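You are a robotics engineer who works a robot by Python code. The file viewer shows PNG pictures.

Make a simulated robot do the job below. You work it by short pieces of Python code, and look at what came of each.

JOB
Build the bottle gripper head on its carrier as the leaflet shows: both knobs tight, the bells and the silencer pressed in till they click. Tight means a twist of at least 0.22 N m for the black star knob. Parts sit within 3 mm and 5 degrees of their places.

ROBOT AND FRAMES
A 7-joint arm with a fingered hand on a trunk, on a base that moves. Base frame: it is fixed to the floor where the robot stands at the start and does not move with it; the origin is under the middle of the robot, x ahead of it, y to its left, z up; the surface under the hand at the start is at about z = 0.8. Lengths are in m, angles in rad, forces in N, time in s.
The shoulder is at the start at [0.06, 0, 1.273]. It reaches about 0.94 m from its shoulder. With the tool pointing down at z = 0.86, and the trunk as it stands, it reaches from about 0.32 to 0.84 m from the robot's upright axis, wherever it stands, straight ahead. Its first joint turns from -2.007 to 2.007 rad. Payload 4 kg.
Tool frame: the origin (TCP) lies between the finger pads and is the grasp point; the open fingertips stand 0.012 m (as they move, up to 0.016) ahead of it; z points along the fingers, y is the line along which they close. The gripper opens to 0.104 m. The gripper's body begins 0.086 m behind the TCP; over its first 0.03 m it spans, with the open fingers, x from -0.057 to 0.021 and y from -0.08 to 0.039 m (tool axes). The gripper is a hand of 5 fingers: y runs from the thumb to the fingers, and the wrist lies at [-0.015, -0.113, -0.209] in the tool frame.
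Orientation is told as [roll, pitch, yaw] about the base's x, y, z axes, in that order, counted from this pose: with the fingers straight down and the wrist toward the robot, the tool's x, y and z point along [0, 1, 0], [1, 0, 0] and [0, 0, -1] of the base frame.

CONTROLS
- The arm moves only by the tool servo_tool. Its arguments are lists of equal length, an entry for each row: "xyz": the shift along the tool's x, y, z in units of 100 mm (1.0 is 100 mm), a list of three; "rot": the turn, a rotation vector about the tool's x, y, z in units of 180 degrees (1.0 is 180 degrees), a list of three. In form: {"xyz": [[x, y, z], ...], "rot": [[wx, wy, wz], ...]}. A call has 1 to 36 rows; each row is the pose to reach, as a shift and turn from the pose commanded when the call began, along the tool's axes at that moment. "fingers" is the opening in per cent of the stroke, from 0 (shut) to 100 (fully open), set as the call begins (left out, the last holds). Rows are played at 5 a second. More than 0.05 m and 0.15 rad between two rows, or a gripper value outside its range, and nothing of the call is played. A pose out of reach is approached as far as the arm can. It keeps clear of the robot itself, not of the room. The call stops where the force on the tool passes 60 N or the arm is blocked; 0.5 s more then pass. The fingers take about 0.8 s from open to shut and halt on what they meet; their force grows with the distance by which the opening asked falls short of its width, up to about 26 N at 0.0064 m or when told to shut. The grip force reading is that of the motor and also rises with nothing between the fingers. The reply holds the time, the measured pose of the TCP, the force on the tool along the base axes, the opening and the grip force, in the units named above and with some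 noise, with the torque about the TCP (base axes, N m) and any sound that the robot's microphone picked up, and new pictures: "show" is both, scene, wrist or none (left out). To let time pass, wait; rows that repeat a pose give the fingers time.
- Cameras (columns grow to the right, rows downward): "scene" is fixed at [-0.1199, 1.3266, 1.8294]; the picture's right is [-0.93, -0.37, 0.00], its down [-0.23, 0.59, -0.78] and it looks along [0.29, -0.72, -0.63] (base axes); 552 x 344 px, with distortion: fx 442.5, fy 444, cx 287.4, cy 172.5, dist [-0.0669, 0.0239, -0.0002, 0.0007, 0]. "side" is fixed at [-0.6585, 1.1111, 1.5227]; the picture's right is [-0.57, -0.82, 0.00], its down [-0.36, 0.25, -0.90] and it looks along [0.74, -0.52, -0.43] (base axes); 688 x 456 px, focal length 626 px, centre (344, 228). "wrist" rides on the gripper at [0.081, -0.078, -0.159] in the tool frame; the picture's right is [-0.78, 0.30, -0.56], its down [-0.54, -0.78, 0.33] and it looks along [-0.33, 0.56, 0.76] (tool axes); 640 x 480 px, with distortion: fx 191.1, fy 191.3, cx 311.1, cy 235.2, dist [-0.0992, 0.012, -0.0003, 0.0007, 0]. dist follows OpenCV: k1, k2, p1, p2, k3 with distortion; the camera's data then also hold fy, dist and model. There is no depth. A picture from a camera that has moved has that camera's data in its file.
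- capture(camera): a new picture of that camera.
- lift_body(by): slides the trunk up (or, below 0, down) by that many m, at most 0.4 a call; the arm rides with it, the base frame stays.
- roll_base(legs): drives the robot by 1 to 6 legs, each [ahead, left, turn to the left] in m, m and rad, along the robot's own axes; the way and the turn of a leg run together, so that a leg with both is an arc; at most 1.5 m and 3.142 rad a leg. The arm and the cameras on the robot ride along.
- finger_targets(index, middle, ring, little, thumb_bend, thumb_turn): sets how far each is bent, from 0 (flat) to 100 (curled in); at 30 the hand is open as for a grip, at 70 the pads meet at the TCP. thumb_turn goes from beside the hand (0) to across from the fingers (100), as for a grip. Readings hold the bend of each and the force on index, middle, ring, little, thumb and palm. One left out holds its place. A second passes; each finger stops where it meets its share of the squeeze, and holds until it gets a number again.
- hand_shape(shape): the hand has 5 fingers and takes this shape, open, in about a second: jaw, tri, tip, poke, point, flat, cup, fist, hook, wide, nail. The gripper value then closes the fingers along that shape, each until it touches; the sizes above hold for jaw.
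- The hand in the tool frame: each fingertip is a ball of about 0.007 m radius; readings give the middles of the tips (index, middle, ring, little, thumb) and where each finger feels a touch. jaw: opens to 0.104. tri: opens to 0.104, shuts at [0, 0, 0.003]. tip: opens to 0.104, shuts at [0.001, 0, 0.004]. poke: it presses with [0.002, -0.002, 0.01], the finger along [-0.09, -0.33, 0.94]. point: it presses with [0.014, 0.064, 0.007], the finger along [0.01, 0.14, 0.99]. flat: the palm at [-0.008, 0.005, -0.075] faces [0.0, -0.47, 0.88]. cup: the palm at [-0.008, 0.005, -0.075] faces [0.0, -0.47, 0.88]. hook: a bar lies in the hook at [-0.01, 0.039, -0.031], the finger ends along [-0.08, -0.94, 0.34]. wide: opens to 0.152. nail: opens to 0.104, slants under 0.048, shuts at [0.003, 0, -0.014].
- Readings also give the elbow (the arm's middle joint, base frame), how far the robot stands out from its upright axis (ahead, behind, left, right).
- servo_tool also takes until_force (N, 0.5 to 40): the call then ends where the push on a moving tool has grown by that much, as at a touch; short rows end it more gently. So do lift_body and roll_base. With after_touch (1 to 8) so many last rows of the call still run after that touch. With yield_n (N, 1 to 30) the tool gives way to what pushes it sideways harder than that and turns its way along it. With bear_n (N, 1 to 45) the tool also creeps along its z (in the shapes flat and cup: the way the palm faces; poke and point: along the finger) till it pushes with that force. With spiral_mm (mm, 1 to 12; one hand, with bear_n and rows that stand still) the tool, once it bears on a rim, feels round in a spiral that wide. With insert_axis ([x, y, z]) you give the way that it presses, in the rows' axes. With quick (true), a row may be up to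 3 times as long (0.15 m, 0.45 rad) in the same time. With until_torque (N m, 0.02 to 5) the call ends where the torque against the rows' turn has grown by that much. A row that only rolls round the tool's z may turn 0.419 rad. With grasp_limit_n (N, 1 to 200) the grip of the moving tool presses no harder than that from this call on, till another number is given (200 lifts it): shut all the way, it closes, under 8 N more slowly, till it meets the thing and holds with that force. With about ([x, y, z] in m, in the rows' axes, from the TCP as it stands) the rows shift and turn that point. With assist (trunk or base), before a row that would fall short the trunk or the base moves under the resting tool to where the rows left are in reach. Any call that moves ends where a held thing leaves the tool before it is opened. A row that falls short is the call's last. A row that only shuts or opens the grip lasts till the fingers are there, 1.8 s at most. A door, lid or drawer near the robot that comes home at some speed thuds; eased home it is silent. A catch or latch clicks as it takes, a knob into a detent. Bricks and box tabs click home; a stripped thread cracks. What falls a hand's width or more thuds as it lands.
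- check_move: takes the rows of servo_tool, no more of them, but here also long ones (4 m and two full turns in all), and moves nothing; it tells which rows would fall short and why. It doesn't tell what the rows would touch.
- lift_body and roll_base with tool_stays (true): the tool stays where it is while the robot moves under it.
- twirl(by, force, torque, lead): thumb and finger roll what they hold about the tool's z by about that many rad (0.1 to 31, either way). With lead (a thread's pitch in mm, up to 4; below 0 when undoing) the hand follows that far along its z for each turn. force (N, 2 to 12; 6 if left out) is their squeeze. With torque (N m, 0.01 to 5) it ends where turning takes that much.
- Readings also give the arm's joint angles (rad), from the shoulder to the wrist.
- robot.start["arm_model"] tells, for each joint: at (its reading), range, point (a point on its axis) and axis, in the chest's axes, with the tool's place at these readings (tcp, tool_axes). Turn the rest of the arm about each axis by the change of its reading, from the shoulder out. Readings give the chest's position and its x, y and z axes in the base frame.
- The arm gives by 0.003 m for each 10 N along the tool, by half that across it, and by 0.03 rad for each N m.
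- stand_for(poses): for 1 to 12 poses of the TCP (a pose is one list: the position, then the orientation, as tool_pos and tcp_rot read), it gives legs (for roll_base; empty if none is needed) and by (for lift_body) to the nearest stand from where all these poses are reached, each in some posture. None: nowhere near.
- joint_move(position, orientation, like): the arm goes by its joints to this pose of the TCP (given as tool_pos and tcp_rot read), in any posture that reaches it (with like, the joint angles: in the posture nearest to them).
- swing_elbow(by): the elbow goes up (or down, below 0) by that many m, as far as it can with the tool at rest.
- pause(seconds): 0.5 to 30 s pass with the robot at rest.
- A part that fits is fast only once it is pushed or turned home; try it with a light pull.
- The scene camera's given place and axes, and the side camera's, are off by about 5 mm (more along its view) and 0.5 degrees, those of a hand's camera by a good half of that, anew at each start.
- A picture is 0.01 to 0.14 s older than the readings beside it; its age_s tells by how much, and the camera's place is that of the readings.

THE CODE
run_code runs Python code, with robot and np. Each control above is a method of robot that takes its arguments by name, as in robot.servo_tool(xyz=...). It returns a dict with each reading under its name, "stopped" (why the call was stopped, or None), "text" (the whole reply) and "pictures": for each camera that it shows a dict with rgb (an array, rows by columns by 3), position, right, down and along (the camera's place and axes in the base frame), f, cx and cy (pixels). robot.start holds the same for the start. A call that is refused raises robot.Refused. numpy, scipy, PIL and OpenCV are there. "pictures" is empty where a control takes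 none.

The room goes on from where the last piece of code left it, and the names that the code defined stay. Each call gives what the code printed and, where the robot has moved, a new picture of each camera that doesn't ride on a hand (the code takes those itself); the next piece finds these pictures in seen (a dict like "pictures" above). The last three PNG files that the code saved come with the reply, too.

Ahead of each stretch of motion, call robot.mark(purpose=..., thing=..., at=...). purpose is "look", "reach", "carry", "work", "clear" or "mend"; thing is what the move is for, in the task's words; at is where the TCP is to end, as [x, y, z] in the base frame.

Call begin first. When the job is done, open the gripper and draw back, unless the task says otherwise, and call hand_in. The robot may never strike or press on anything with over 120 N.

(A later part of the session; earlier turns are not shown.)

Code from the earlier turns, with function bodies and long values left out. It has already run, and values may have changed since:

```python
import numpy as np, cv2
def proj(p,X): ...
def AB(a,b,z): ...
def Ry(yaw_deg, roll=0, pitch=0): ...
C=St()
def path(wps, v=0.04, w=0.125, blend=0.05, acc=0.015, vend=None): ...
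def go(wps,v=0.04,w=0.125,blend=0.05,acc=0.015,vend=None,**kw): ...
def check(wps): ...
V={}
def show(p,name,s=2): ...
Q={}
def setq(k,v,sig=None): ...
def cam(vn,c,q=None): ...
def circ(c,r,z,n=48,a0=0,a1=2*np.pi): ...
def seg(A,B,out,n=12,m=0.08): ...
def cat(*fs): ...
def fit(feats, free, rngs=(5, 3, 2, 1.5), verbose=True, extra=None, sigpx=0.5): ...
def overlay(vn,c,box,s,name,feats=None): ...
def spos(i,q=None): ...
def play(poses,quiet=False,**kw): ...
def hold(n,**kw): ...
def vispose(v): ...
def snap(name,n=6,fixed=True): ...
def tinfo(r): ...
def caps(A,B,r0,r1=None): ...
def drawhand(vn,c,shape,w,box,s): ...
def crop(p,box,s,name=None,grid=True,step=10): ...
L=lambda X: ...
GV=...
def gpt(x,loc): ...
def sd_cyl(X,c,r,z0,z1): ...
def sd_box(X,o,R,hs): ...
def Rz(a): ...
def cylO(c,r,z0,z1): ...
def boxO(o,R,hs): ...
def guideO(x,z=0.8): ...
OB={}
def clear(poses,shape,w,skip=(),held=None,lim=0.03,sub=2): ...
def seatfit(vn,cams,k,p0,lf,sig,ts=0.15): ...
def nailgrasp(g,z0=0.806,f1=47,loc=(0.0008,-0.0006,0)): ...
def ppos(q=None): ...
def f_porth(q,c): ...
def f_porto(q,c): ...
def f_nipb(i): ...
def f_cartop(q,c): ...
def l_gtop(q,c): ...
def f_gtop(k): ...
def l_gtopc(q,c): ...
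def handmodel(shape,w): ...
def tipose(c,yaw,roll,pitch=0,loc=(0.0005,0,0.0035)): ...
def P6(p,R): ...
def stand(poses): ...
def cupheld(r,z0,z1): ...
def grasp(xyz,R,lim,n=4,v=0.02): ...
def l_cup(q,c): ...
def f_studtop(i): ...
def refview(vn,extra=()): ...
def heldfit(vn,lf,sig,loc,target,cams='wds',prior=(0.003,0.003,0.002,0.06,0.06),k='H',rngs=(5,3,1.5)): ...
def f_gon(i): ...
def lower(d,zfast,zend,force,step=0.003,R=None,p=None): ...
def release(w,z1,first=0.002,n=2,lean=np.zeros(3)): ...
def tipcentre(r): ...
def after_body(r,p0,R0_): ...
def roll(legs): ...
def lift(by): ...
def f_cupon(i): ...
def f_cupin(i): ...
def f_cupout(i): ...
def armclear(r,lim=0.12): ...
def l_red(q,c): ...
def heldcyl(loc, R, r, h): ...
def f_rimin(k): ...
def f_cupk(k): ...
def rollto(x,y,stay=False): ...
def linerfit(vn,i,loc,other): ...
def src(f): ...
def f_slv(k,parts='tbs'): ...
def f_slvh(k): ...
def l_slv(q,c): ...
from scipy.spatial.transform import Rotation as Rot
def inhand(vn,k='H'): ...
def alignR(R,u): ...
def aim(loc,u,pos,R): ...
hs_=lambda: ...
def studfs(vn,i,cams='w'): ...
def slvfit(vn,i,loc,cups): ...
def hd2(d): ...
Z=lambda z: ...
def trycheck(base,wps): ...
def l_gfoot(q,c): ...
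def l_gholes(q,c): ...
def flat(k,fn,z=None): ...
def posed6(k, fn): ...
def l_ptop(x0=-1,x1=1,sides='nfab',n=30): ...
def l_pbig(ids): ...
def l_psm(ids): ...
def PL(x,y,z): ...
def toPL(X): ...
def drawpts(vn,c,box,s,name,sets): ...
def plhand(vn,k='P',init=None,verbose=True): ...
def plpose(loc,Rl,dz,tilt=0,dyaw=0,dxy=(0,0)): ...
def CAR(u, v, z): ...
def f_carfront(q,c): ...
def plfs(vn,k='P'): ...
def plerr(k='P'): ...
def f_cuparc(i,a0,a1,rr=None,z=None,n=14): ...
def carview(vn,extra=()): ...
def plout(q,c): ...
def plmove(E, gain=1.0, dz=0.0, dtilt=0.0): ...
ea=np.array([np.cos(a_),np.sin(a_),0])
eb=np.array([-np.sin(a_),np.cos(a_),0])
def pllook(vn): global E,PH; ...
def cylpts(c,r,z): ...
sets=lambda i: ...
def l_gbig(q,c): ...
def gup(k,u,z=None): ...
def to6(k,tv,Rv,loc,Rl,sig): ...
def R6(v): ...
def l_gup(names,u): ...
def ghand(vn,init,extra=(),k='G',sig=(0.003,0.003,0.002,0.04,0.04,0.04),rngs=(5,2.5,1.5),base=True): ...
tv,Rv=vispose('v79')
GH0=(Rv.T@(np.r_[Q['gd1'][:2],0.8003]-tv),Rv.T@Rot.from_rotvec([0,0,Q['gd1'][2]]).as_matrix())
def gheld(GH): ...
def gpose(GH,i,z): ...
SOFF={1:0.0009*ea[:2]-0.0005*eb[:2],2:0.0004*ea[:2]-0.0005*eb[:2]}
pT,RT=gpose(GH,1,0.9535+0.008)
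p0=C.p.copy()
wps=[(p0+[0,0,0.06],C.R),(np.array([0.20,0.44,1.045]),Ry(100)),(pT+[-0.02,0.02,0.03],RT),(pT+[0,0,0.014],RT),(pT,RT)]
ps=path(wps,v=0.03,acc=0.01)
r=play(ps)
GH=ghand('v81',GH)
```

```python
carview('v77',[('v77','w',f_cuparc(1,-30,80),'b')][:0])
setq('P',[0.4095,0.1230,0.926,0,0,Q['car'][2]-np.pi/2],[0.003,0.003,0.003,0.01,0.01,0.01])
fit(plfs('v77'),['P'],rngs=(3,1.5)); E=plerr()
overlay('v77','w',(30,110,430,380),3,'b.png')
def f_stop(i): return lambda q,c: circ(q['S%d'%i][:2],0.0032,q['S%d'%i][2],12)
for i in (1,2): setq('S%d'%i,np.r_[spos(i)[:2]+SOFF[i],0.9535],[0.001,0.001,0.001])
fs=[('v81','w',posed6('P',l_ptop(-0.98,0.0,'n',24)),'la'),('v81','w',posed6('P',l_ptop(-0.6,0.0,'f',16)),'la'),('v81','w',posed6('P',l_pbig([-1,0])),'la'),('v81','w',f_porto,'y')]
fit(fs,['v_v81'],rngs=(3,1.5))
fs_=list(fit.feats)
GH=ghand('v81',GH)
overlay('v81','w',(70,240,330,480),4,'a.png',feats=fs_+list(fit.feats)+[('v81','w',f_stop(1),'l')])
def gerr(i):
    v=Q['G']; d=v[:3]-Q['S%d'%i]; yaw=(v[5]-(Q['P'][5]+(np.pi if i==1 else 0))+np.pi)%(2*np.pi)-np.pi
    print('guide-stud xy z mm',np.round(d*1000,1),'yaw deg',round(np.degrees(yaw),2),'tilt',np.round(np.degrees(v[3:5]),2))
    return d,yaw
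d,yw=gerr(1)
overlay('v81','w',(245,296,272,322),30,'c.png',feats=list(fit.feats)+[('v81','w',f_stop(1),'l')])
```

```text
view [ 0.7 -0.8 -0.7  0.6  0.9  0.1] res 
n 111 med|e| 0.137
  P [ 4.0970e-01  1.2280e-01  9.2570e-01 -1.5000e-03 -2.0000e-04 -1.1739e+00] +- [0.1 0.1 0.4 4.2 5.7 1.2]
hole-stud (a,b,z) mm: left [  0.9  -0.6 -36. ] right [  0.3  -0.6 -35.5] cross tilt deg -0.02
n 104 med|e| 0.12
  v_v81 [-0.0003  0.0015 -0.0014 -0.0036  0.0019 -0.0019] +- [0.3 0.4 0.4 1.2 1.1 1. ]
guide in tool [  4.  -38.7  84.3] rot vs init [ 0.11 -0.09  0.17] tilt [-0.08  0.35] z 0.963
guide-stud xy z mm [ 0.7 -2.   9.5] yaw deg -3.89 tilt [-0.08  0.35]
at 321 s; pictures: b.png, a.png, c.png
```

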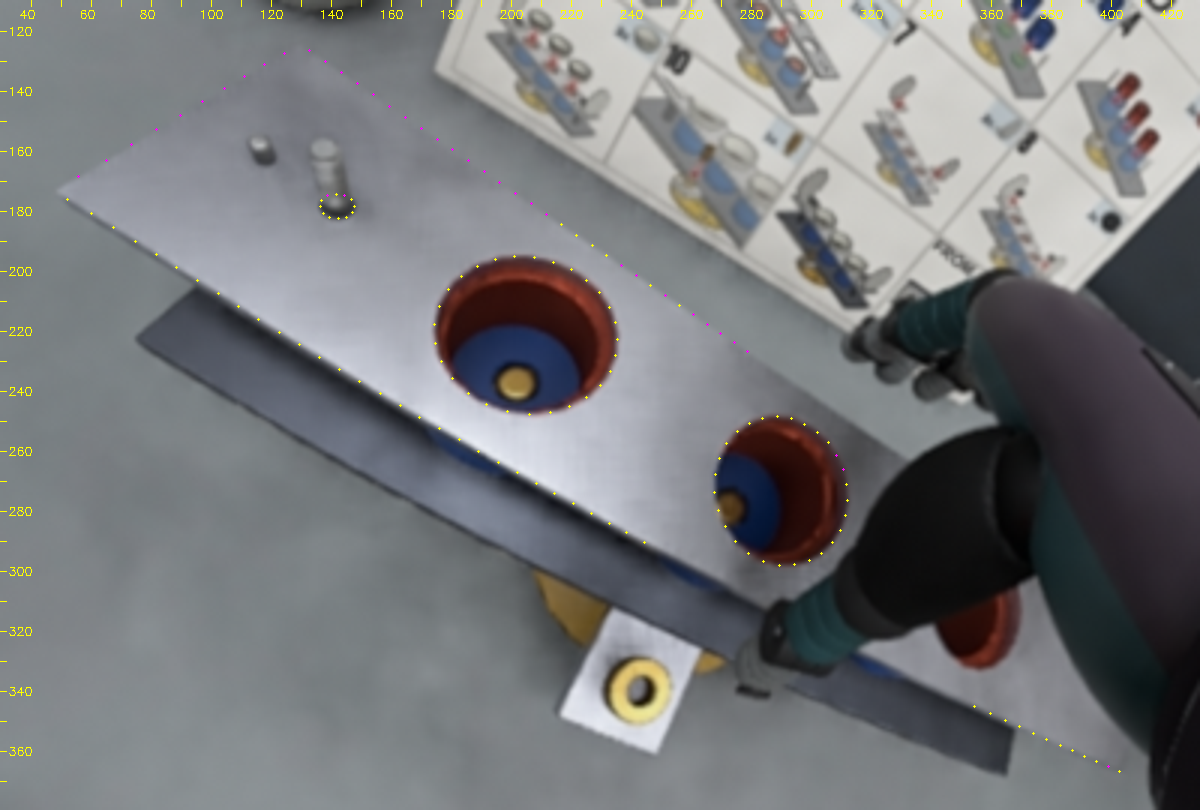

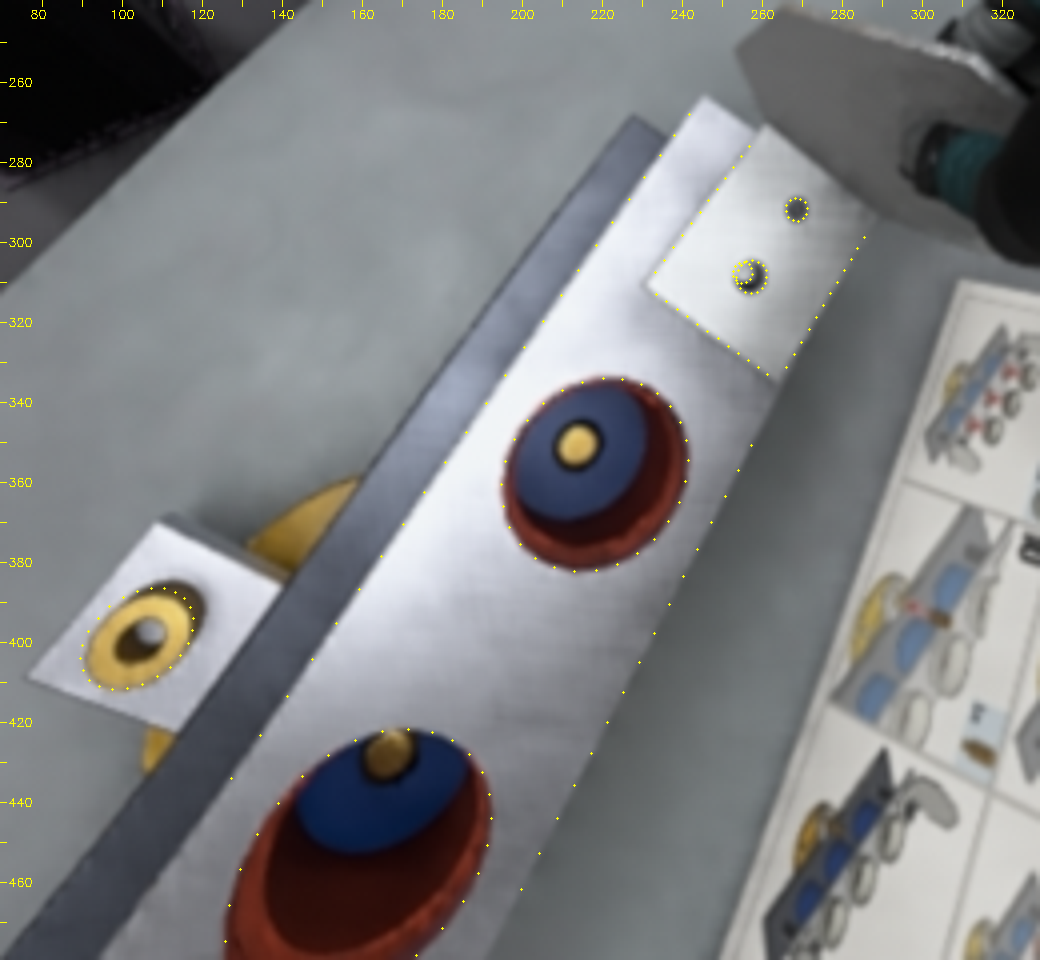

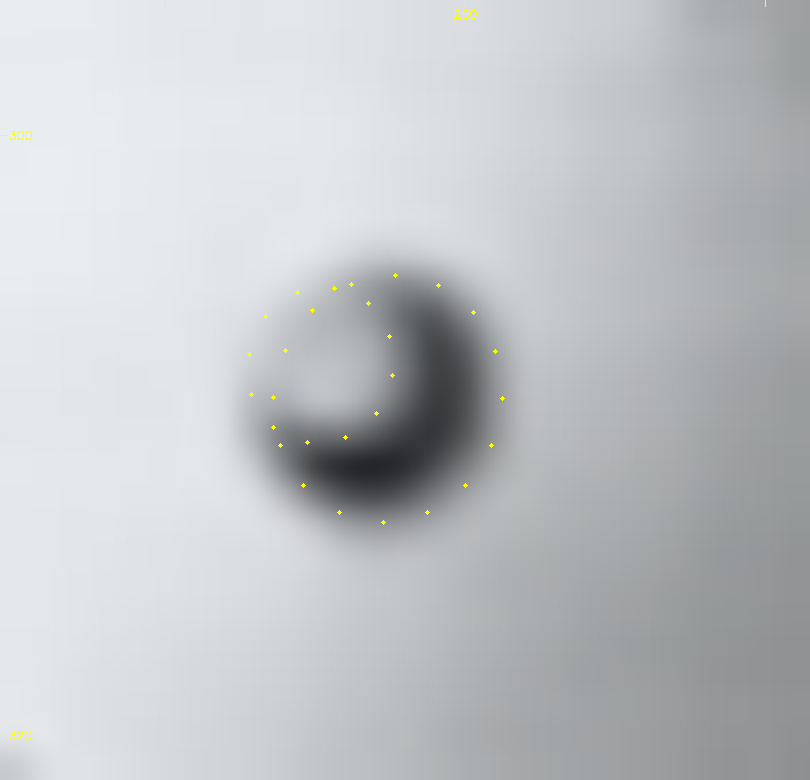

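```python
def gmove(d,yw,gain=0.9,tilt=None):
    o=C.p+C.R@GH[0]
    dR=Rot.from_rotvec([0,0,-yw]).as_matrix()
    if tilt is not None: dR=dR@Rot.from_rotvec([-tilt[0],-tilt[1],0]).as_matrix()
    R1=dR@C.R; o1=o-gain*np.r_[d[:2],0]
    return o1-R1@GH[0],R1
def glook(vn,i):
    global GH
    snap(vn)
    fit(PFS(vn,i),['v_'+vn],rngs=(3,1.5),verbose=False); f0=list(fit.feats)
    GH=ghand(vn,GH)
    d,yw=gerr(i)
    uv=proj(cam(vn,'w'),Q['G'][None,:3])[0]; x0,y0=int(uv[0]),int(uv[1])
    overlay(vn,'w',(x0-35,y0-45,x0+40,y0+30),12,'a.png',feats=f0+list(fit.feats)+[(vn,'w',f_stop(i),'l')])
    crop(cam(vn,'w'),(x0-35,y0-45,x0+40,y0+30),12,'b.png')
    return d,yw
def PFS(vn,i):
    return [(vn,'w',posed6('P',l_ptop(-0.98,0.0,'n',24)),'la'),(vn,'w',posed6('P',l_ptop(-0.6,0.0,'f',16)),'la'),(vn,'w',posed6('P',l_pbig([-1,0])),'la'),(vn,'w',f_porto,'y')]
p1,R1=gmove(d,yw)
Rh=Rot.from_matrix([C.R,R1]).mean().as_matrix()
r=play([((C.p+p1)/2-[0,0,0.002],Rh),(p1-[0,0,0.005],R1),(p1-[0,0,0.007],R1)])
d,yw=glook('v82',1)
```

```text
t 322.0 pos [0.3252, 0.3144, 1.0405] cam [0.3245, 0.315, 1.0391] rot [0.015, -0.008, 2.147] F [0.2, -0.8, -2.7] T [0.04, 0.02, 0.02] w 0.0 gf 16.0 [9.6, 1.7, 2.7, 0.0, 14.4, 0.0]  
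    ['touch: [[0.0083, 0.0013, 0.0044], [-0.0093, -0.0013, 0.0036], [-0.0271, -0.003, 0.0006], -, [-0.0003, -0.0033, 0.0034]]']
guide in tool [  3.8 -37.3  85.4] rot vs init [-0.62  1.47 -3.22] tilt [-0.46  2.05] z 0.9546
guide-stud xy z mm [-1.7  0.7  1.1] yaw deg 2.92 tilt [-0.46  2.05]
at 322 s; pictures: scene, side, a.png, b.png
```

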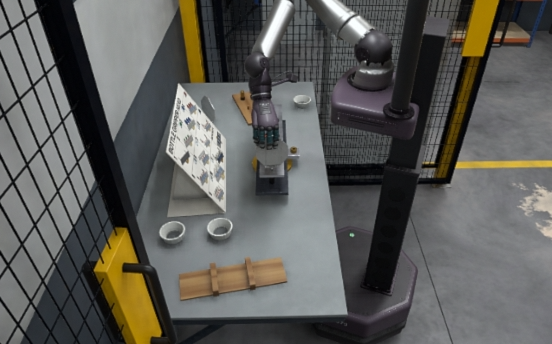

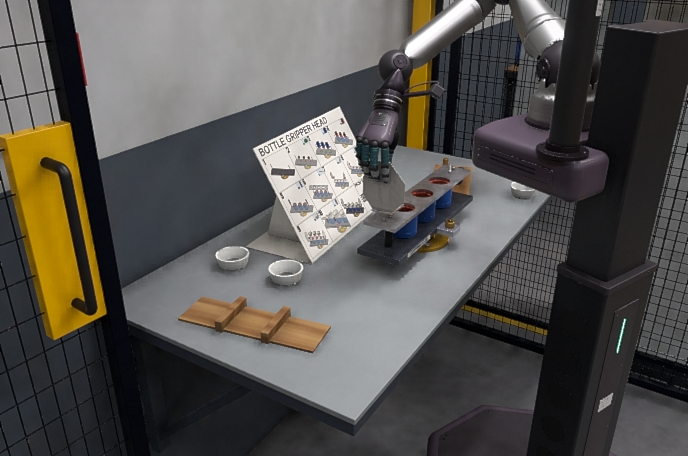

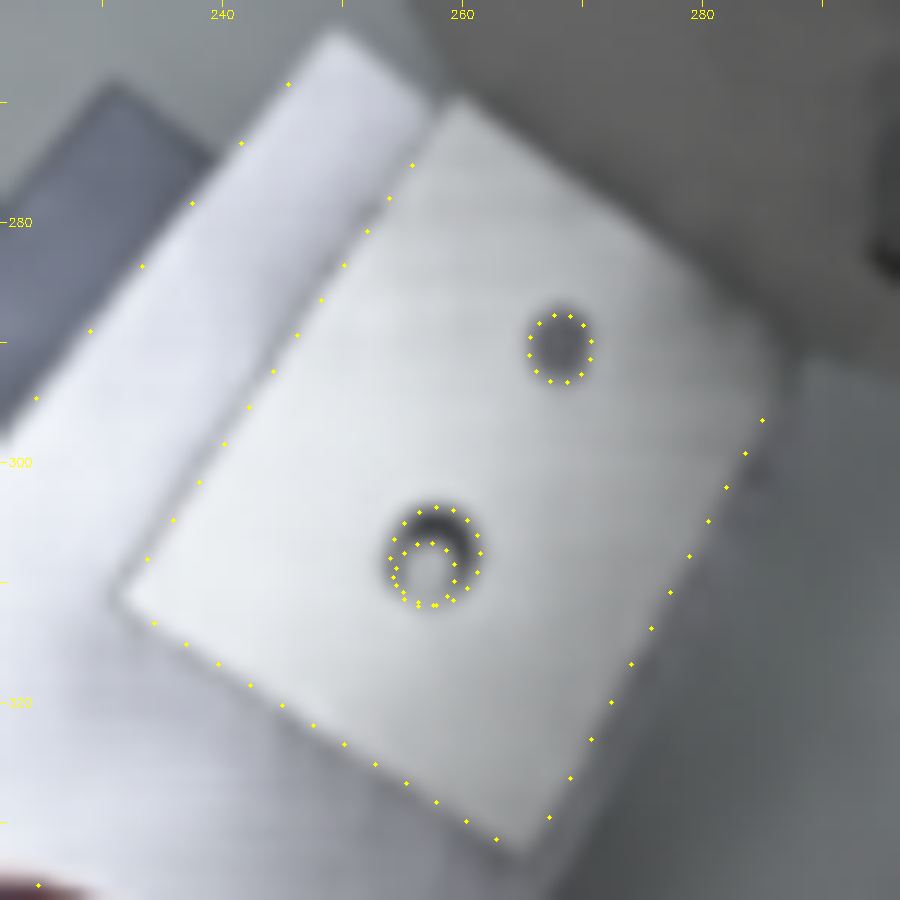

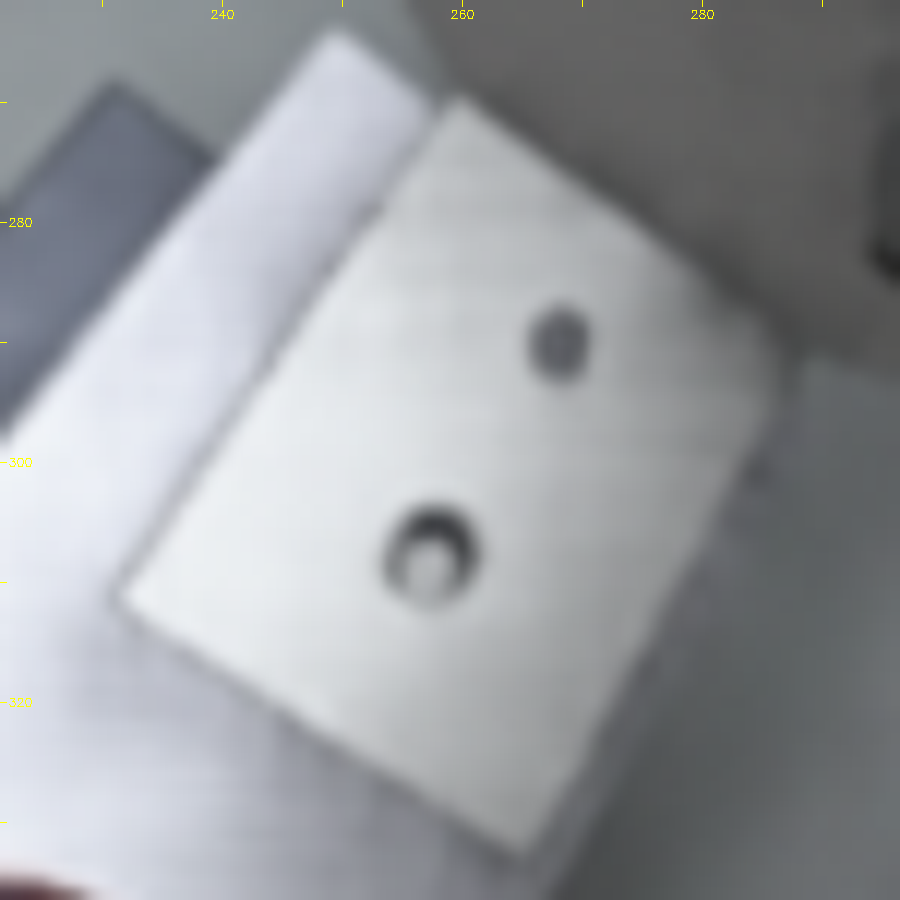

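```python
d,yw=glook('v83',1)
print(C.last['t'] if isinstance(C.last,dict) else None)
```

```text
guide in tool [  3.7 -37.3  85.7] rot vs init [-0.6   0.15 -0.25] tilt [-0.05  2.51] z 0.9542
guide-stud xy z mm [-1.7  0.8  0.7] yaw deg 3.17 tilt [-0.05  2.51]
322.0
at 322 s; pictures: a.png, b.png
```

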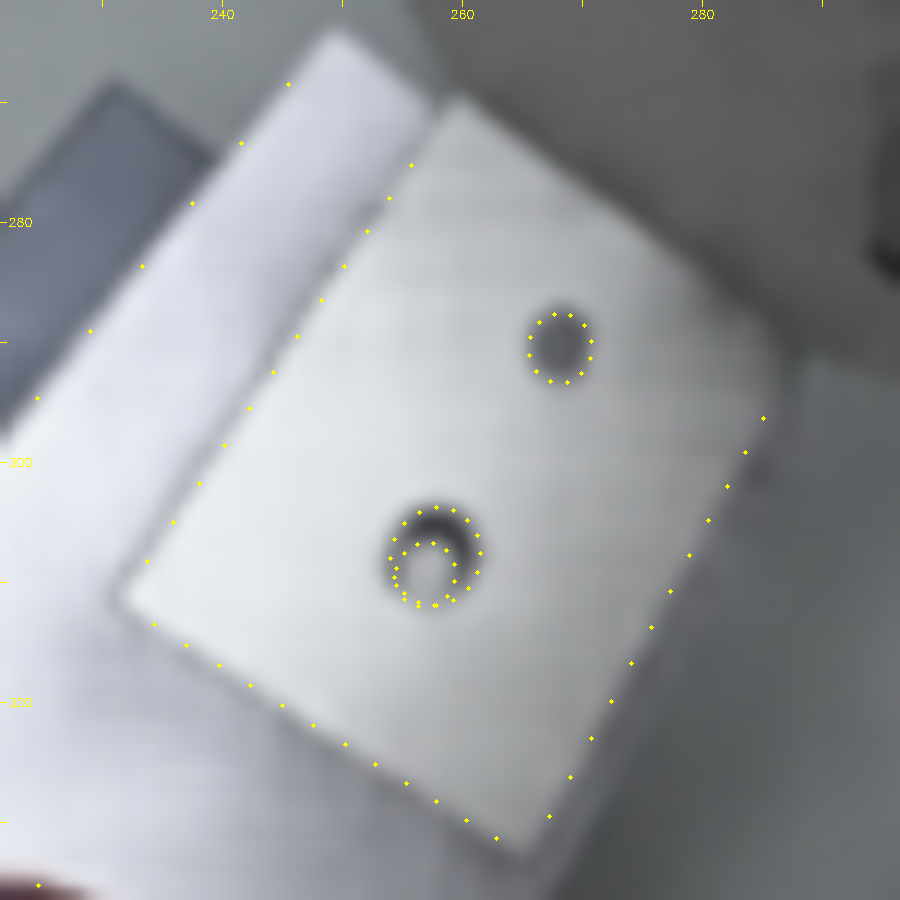

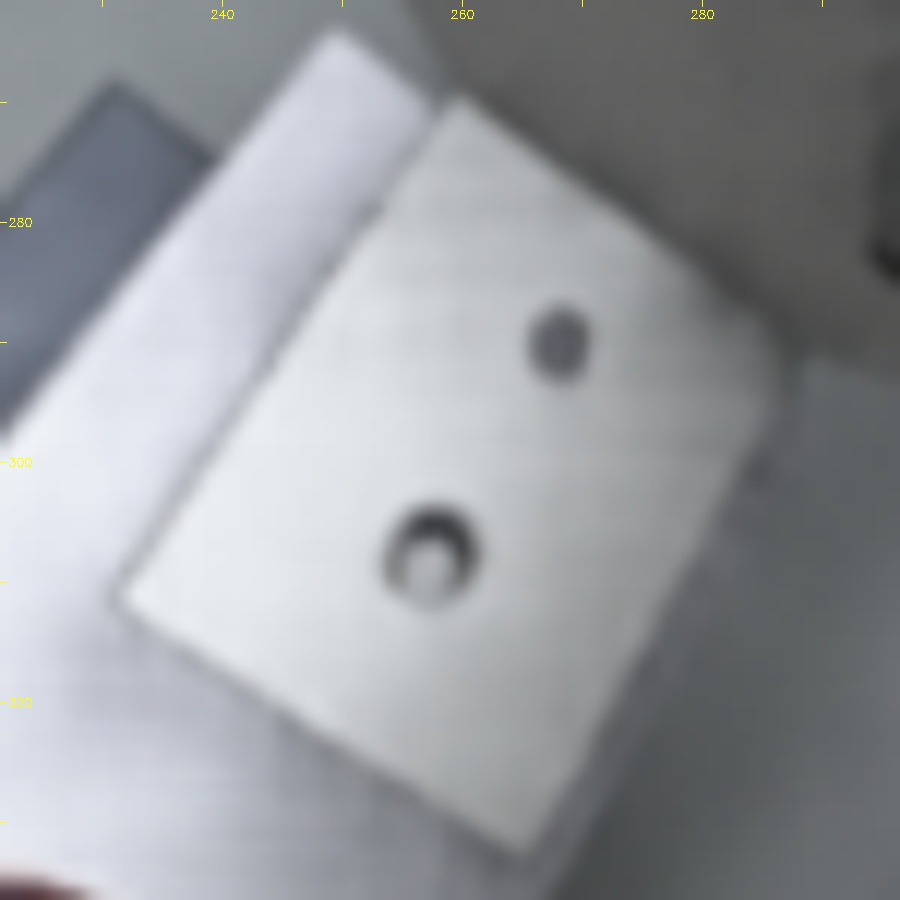

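```python
p1,R1=gmove(d,yw*0.6,gain=0.75)
r=play([(p1,R1)]+[(p1-[0,0,z],R1) for z in (0.0015,0.003,0.005,0.008,0.012,0.016)],until_force=3)
d,yw=glook('v84',1)
```

```text
t 323.9 pos [0.3285, 0.3139, 1.0249] cam [0.3271, 0.3164, 1.0233] rot [0.018, -0.008, 2.118] F [-0.5, 0.9, -3.5] T [0.03, 0.01, -0.04] w 0.0 gf 16.2 [9.1, 1.9, 2.0, 0.1, 13.3, 0.1]  
    ['touch: [[0.0061, 0.0013, 0.0041], [-0.0094, -0.001, 0.0042], [-0.0268, -0.0036, 0.0006], -, [-0.0009, -0.0026, 0.0026]]']
guide in tool [  2.6 -36.5  85.5] rot vs init [ 0.03 -0.54  2.26] tilt [0.3  2.12] z 0.9388
guide-stud xy z mm [  1.1   1.8 -14.7] yaw deg -0.63 tilt [0.3  2.12]
at 324 s; pictures: scene, side, a.png, b.png
```

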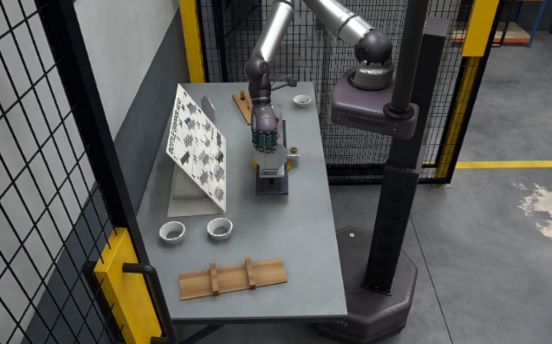

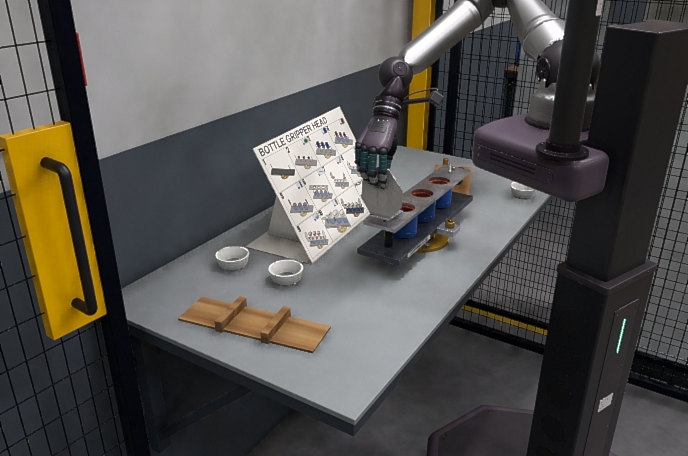

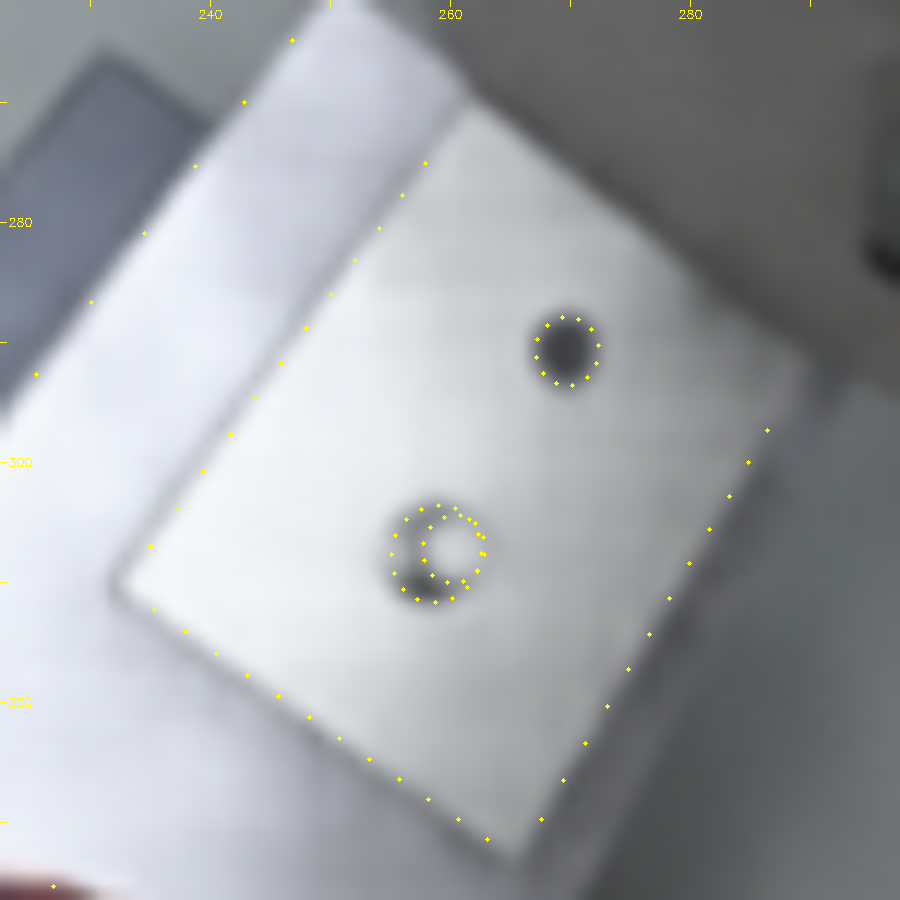

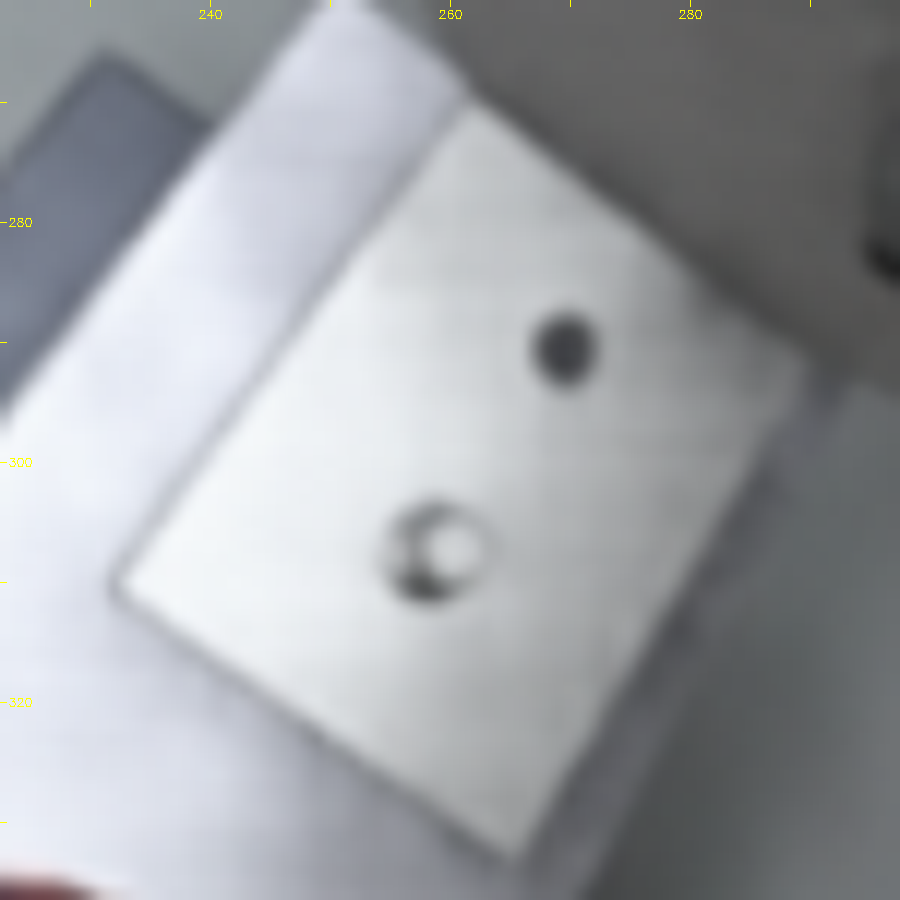

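```python
p1,R1=gmove(d,yw*0.5,gain=0.4)
r=play([(p1-[0,0,z],R1) for z in (0.002,0.004,0.006,0.008,0.010,0.012,0.0135,0.015,0.0165)],until_force=5)
d,yw=glook('v85',1); print('foot over plate mm',1000*(Q['G'][2]-Q['P'][2]))
```

```text
t 326.3 pos [0.3261, 0.3149, 1.0128] cam [0.3257, 0.3149, 1.0123] rot [0.018, -0.008, 2.118] F [-0.6, 1.9, -0.9] T [0.01, 0.01, 0.01] w 0.0 gf 16.4 [11.8, 2.0, 3.2, 0.0, 14.9, 0.1] STOP: stopped in row 9: the force on the tool changed by as much as was asked; the commanded pose now lies on the row's line, as far along as the tool got
    ['touch: [[0.0073, 0.0019, 0.005], [-0.01, -0.0007, 0.0049], [-0.0266, -0.0028, -0.0004], -, [0.0, -0.0021, 0.0023]]']
guide in tool [  2.5 -37.9  86. ] rot vs init [ 0.17 -0.23 -1.26] tilt [0.19 1.84] z 0.9263
guide-stud xy z mm [  0.1   0.4 -27.2] yaw deg 0.59 tilt [0.19 1.84]
foot over plate mm 0.5251673948226676
at 326 s; pictures: scene, side, a.png, b.png
```

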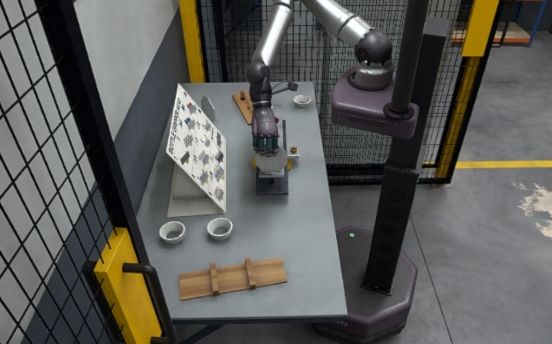

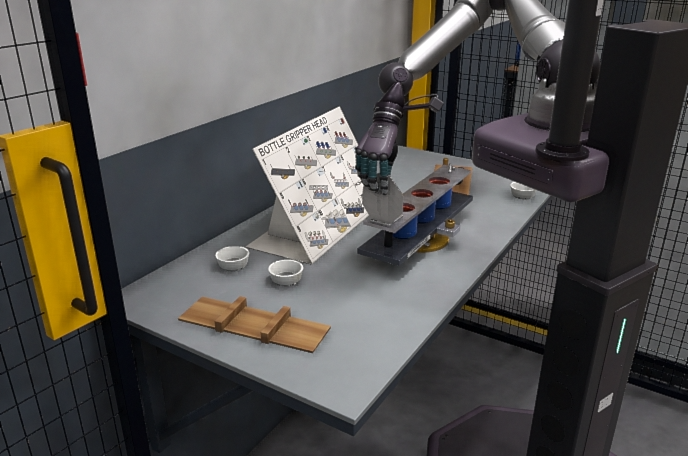

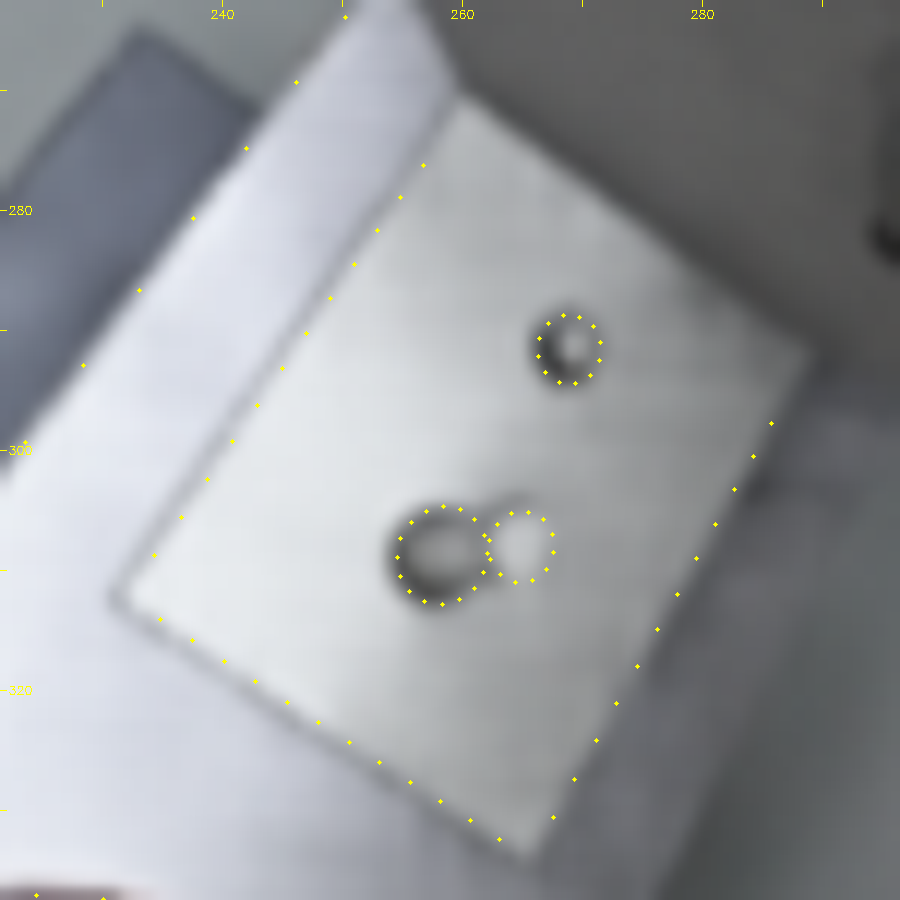

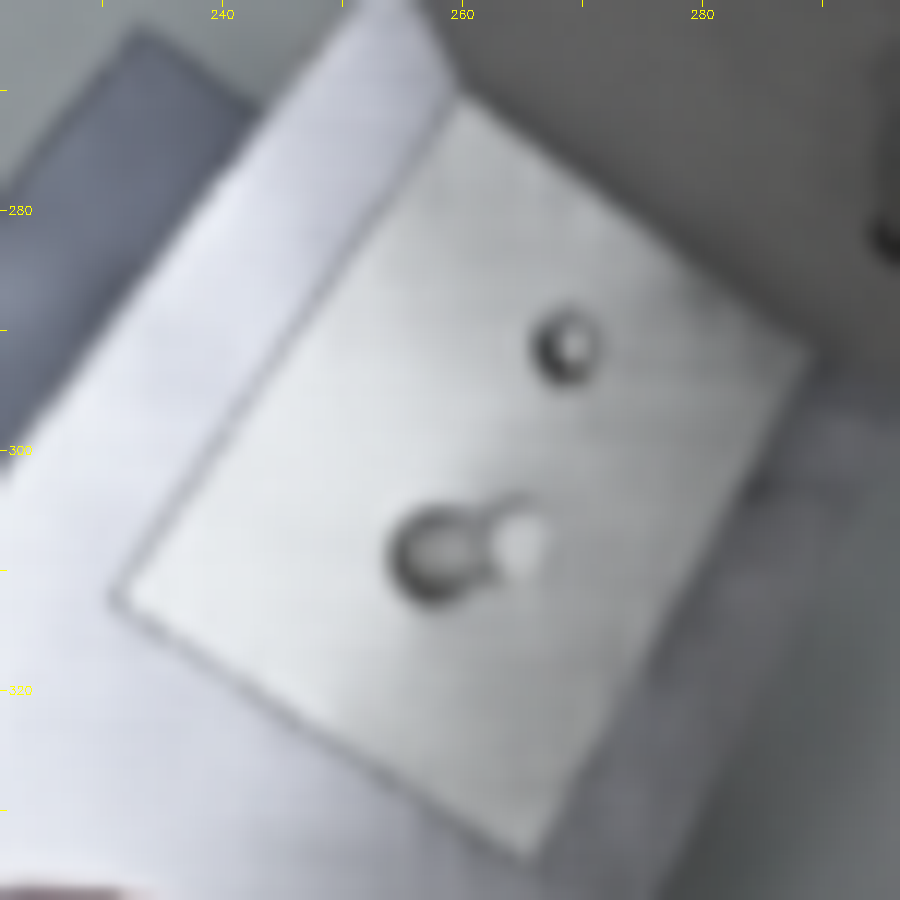

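```python
G1=Q['G'].copy()
OB['gd1']=guideO(np.r_[Q['S1'][:2],Q['car'][2]+np.pi/2],0.926)
y2=np.degrees(Q['gd2'][2]); g2=np.r_[Q['gd2'][:2],0]+0.0415*hd2(y2)
RG=Ry(y2+180,-15)
gT=g2+Z(0.88)+0.004*hd2(y2+270)
hv=gT+Z(0.055)
p0=C.p.copy()
wps=[(p0+[0,0,0.075],C.R),(AB(0.45,-0.1,1.075),Ry(90,-5)),(AB(0.55,-0.35,1.02),Ry(68,-12)),(hv+[-0.005,-0.005,0.03],RG),(hv,RG)]
ps=path(wps,v=0.04,blend=0.04)
print(len(ps),clear(ps[1:]+[(gT,RG)],'jaw',0.04,lim=0.08)); print(check(ps+[(gT,RG)]).split('\n')[0])
# outline of the upright from the views of the near guide
setq('gu',[0.014,0.111,0.049,0.073,0.035,0.024,0.040,0.043,0.047],[0.002]*9)
def gv(q):
    a,h,b,z2,z1,c0=q['gu'][:6]
    return {'TL':(-a,h),'TR':(a,h),'RU':(b,z2),'RL':(b,z1),'BR':(c0,0.003),'BL':(-c0,0.003),'LL':(-b,z1),'LU':(-b,z2)}
def l_gsil(pairs,n=7):
    def f(q,c):
        G=gv(q); o=[]
        for a,b in pairs:
            A=np.array([0,*G[a]]);B=np.array([0,*G[b]]); m=(A+B)/2-[0,0,0.055]; d=(B-A)/np.linalg.norm(B-A); nn=m-d*(m@d); nn/=np.linalg.norm(nn)
            ui,uo=q['gu'][6:8]; near,far=(ui,uo) if c[0]<ui else (uo,ui)
            u=far if (c-A)@nn>0 else near
            o.append(seg(A+[u,0,0],B+[u,0,0],nn,n,0.14))
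        return cat(*o)
    return f
ALLE=[('BL','LL'),('LL','LU'),('LU','TL'),('TL','TR'),('TR','RU'),('RU','RL'),('RL','BR')]
setq('gd1',[0.1659,0.4322,1.6342],[0.002,0.002,0.02])
setq('gd1b',[0.1668,0.4331,1.6374],[0.002,0.002,0.02]); setq('gd1c',[0.1668,0.4331,1.6374],[0.002,0.002,0.02])
fs=[]
for vn,k in (('v78','gd1'),('v60','gd1b'),('v47','gd1c'),('v36','gd2')):
    fs+=[(vn,'w',flat(k,l_gfoot),'la'),(vn,'w',flat(k,l_gbig if vn=='v60' else l_gholes),'k'),(vn,'w',flat(k,l_gsil(ALLE)),'la')]
fit(fs,['gd1','gd1b','gd1c','gd2','gu'],rngs=(2,1.5))
overlay('v78','w',(200,230,330,350),7,'a.png'); overlay('v47','w',(235,70,335,195),8,'b.png')
```

```text
22 [('gd2', 17, 'thumb', 21), ('gd1', 21, 'index', 0), ('table', 67, 'index', 21)]
every row is in reach
n 378 med|e| 0.112
  gd1 [0.1659 0.4322 1.634 ] +- [0.1 0.1 3.8]
  gd1b [0.167  0.4332 1.6321] +- [0.1 0.1 2.3]
  gd1c [0.166  0.4301 1.6235] +- [0.2 0.2 5.6]
  gd2 [ 0.7969 -0.0231 -2.0357] +- [0.1 0.1 2. ]
  gu [0.0154 0.1117 0.0489 0.0731 0.0345 0.0244 0.0398 0.0429 0.047 ] +- [0.5 0.4 0.2 0.5 1.  0.9 0.1 0.1 2. ]
at 326 s; pictures: scene, side, a.png, b.png
```

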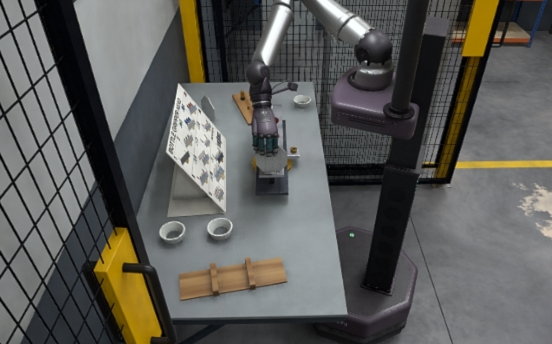

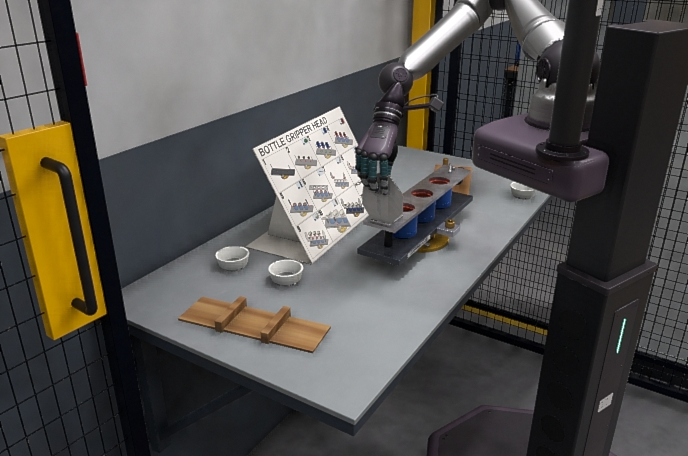

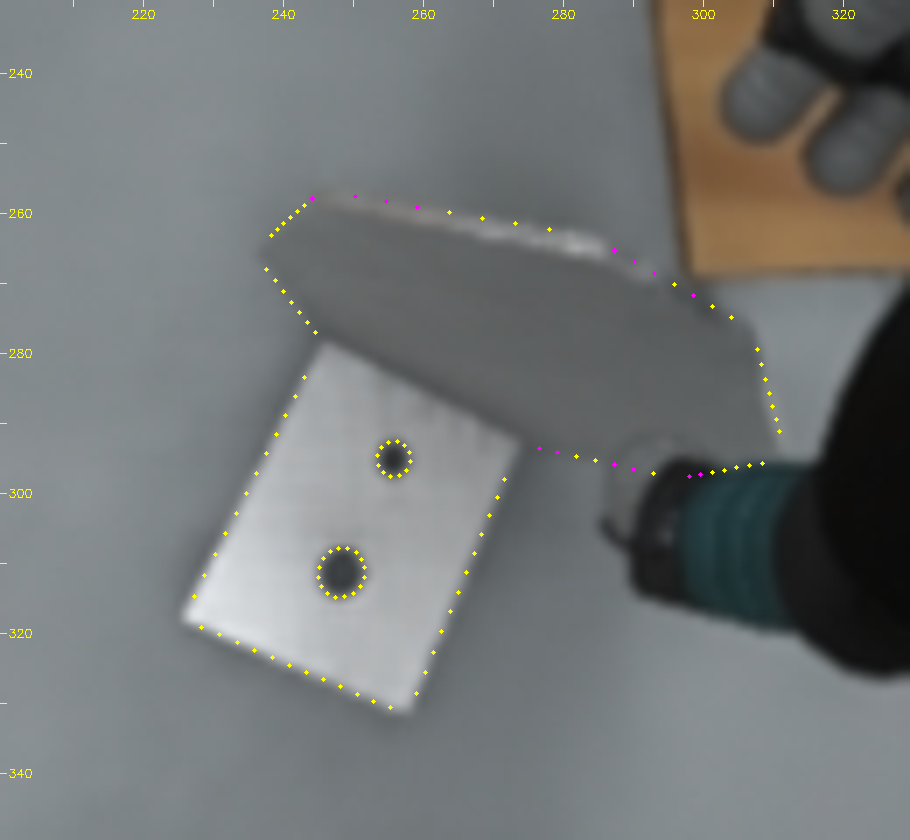

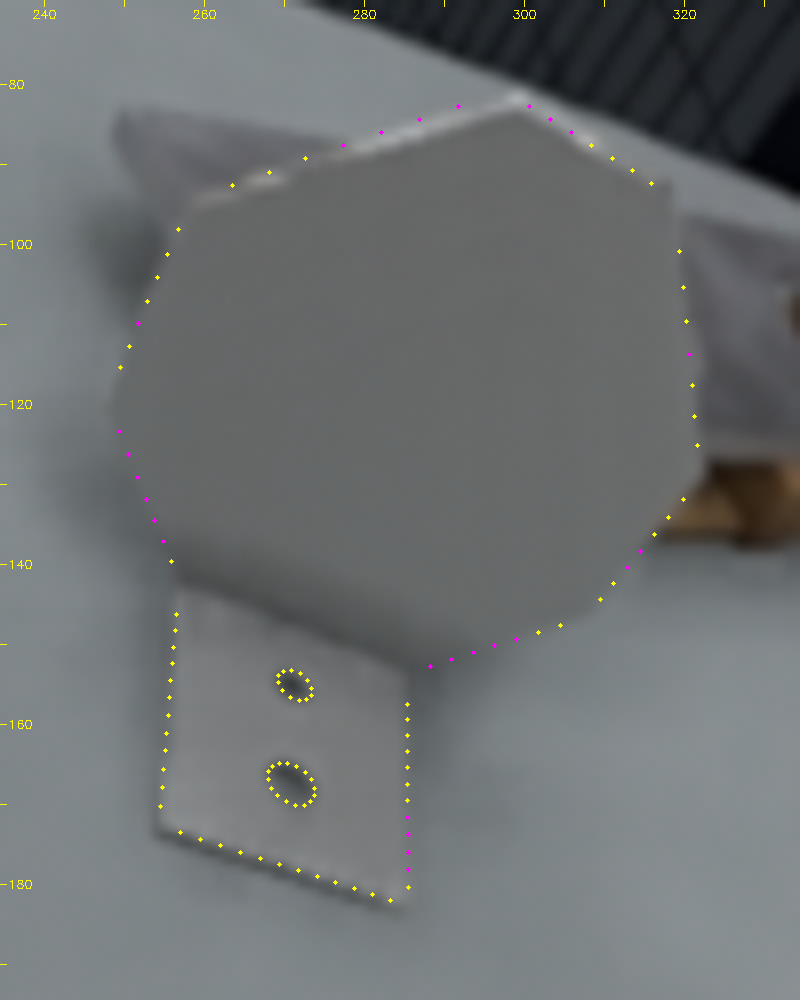

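```python
gT=g2+Z(0.881); hv=gT+Z(0.052)
robot.mark(purpose="clear",thing="near guide",at=[0.326,0.315,1.02])
p0=C.p.copy()
r=play([(p0,C.R),(p0+[0,0,0.003],C.R)],fingers=40)
robot.mark(purpose="reach",thing="far guide",at=[round(float(x),3) for x in hv])
wps=[(p0+[0,0,0.08],C.R),(AB(0.45,-0.1,1.08),Ry(90,-5)),(AB(0.55,-0.35,1.02),Ry(68,-12)),(hv+[-0.005,-0.005,0.03],RG),(hv,RG)]
r=go(wps,v=0.04,blend=0.03)
snap('v86')
setq('gd2',Q['gd2'],[0.005,0.005,0.05])
fit([('v86','w',flat('gd2',l_gsil(ALLE)),'la')],['gd2'],rngs=(3,1.5)); print(np.degrees(Q['gd2'][2]))
overlay('v86','w',(190,190,370,350),6,'a.png',feats=list(fit.feats)+[('v86','w',flat('gd2',l_gfoot),'l'),('v86','w',flat('gd2',l_gholes),'l')])
```

```text
t 328.1 pos [0.3269, 0.3144, 1.0139] cam [0.3267, 0.3141, 1.0137] rot [0.018, -0.006, 2.12] F [0.5, 0.1, 0.9] T [0.0, 0.02, -0.01] w 0.0419 gf 0.0 [0.0, 0.0, 0.1, 0.0, 0.0, 0.0]  
t 333.6 pos [0.7731, -0.0686, 0.9261] cam [0.7718, -0.0685, 0.9257] rot [-0.255, -0.004, 1.097] F [0.6, 0.0, -0.5] T [0.04, 0.0, 0.02] w 0.0419 gf 0.0 [0.1, 0.0, 0.0, 0.0, 0.0, 0.0]  
n 31 med|e| 0.54
  gd2 [ 0.7959 -0.0218 -2.0015] +- [0.4 0.3 7.4]
-114.67742195271875
at 334 s; pictures: scene, side, a.png
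```

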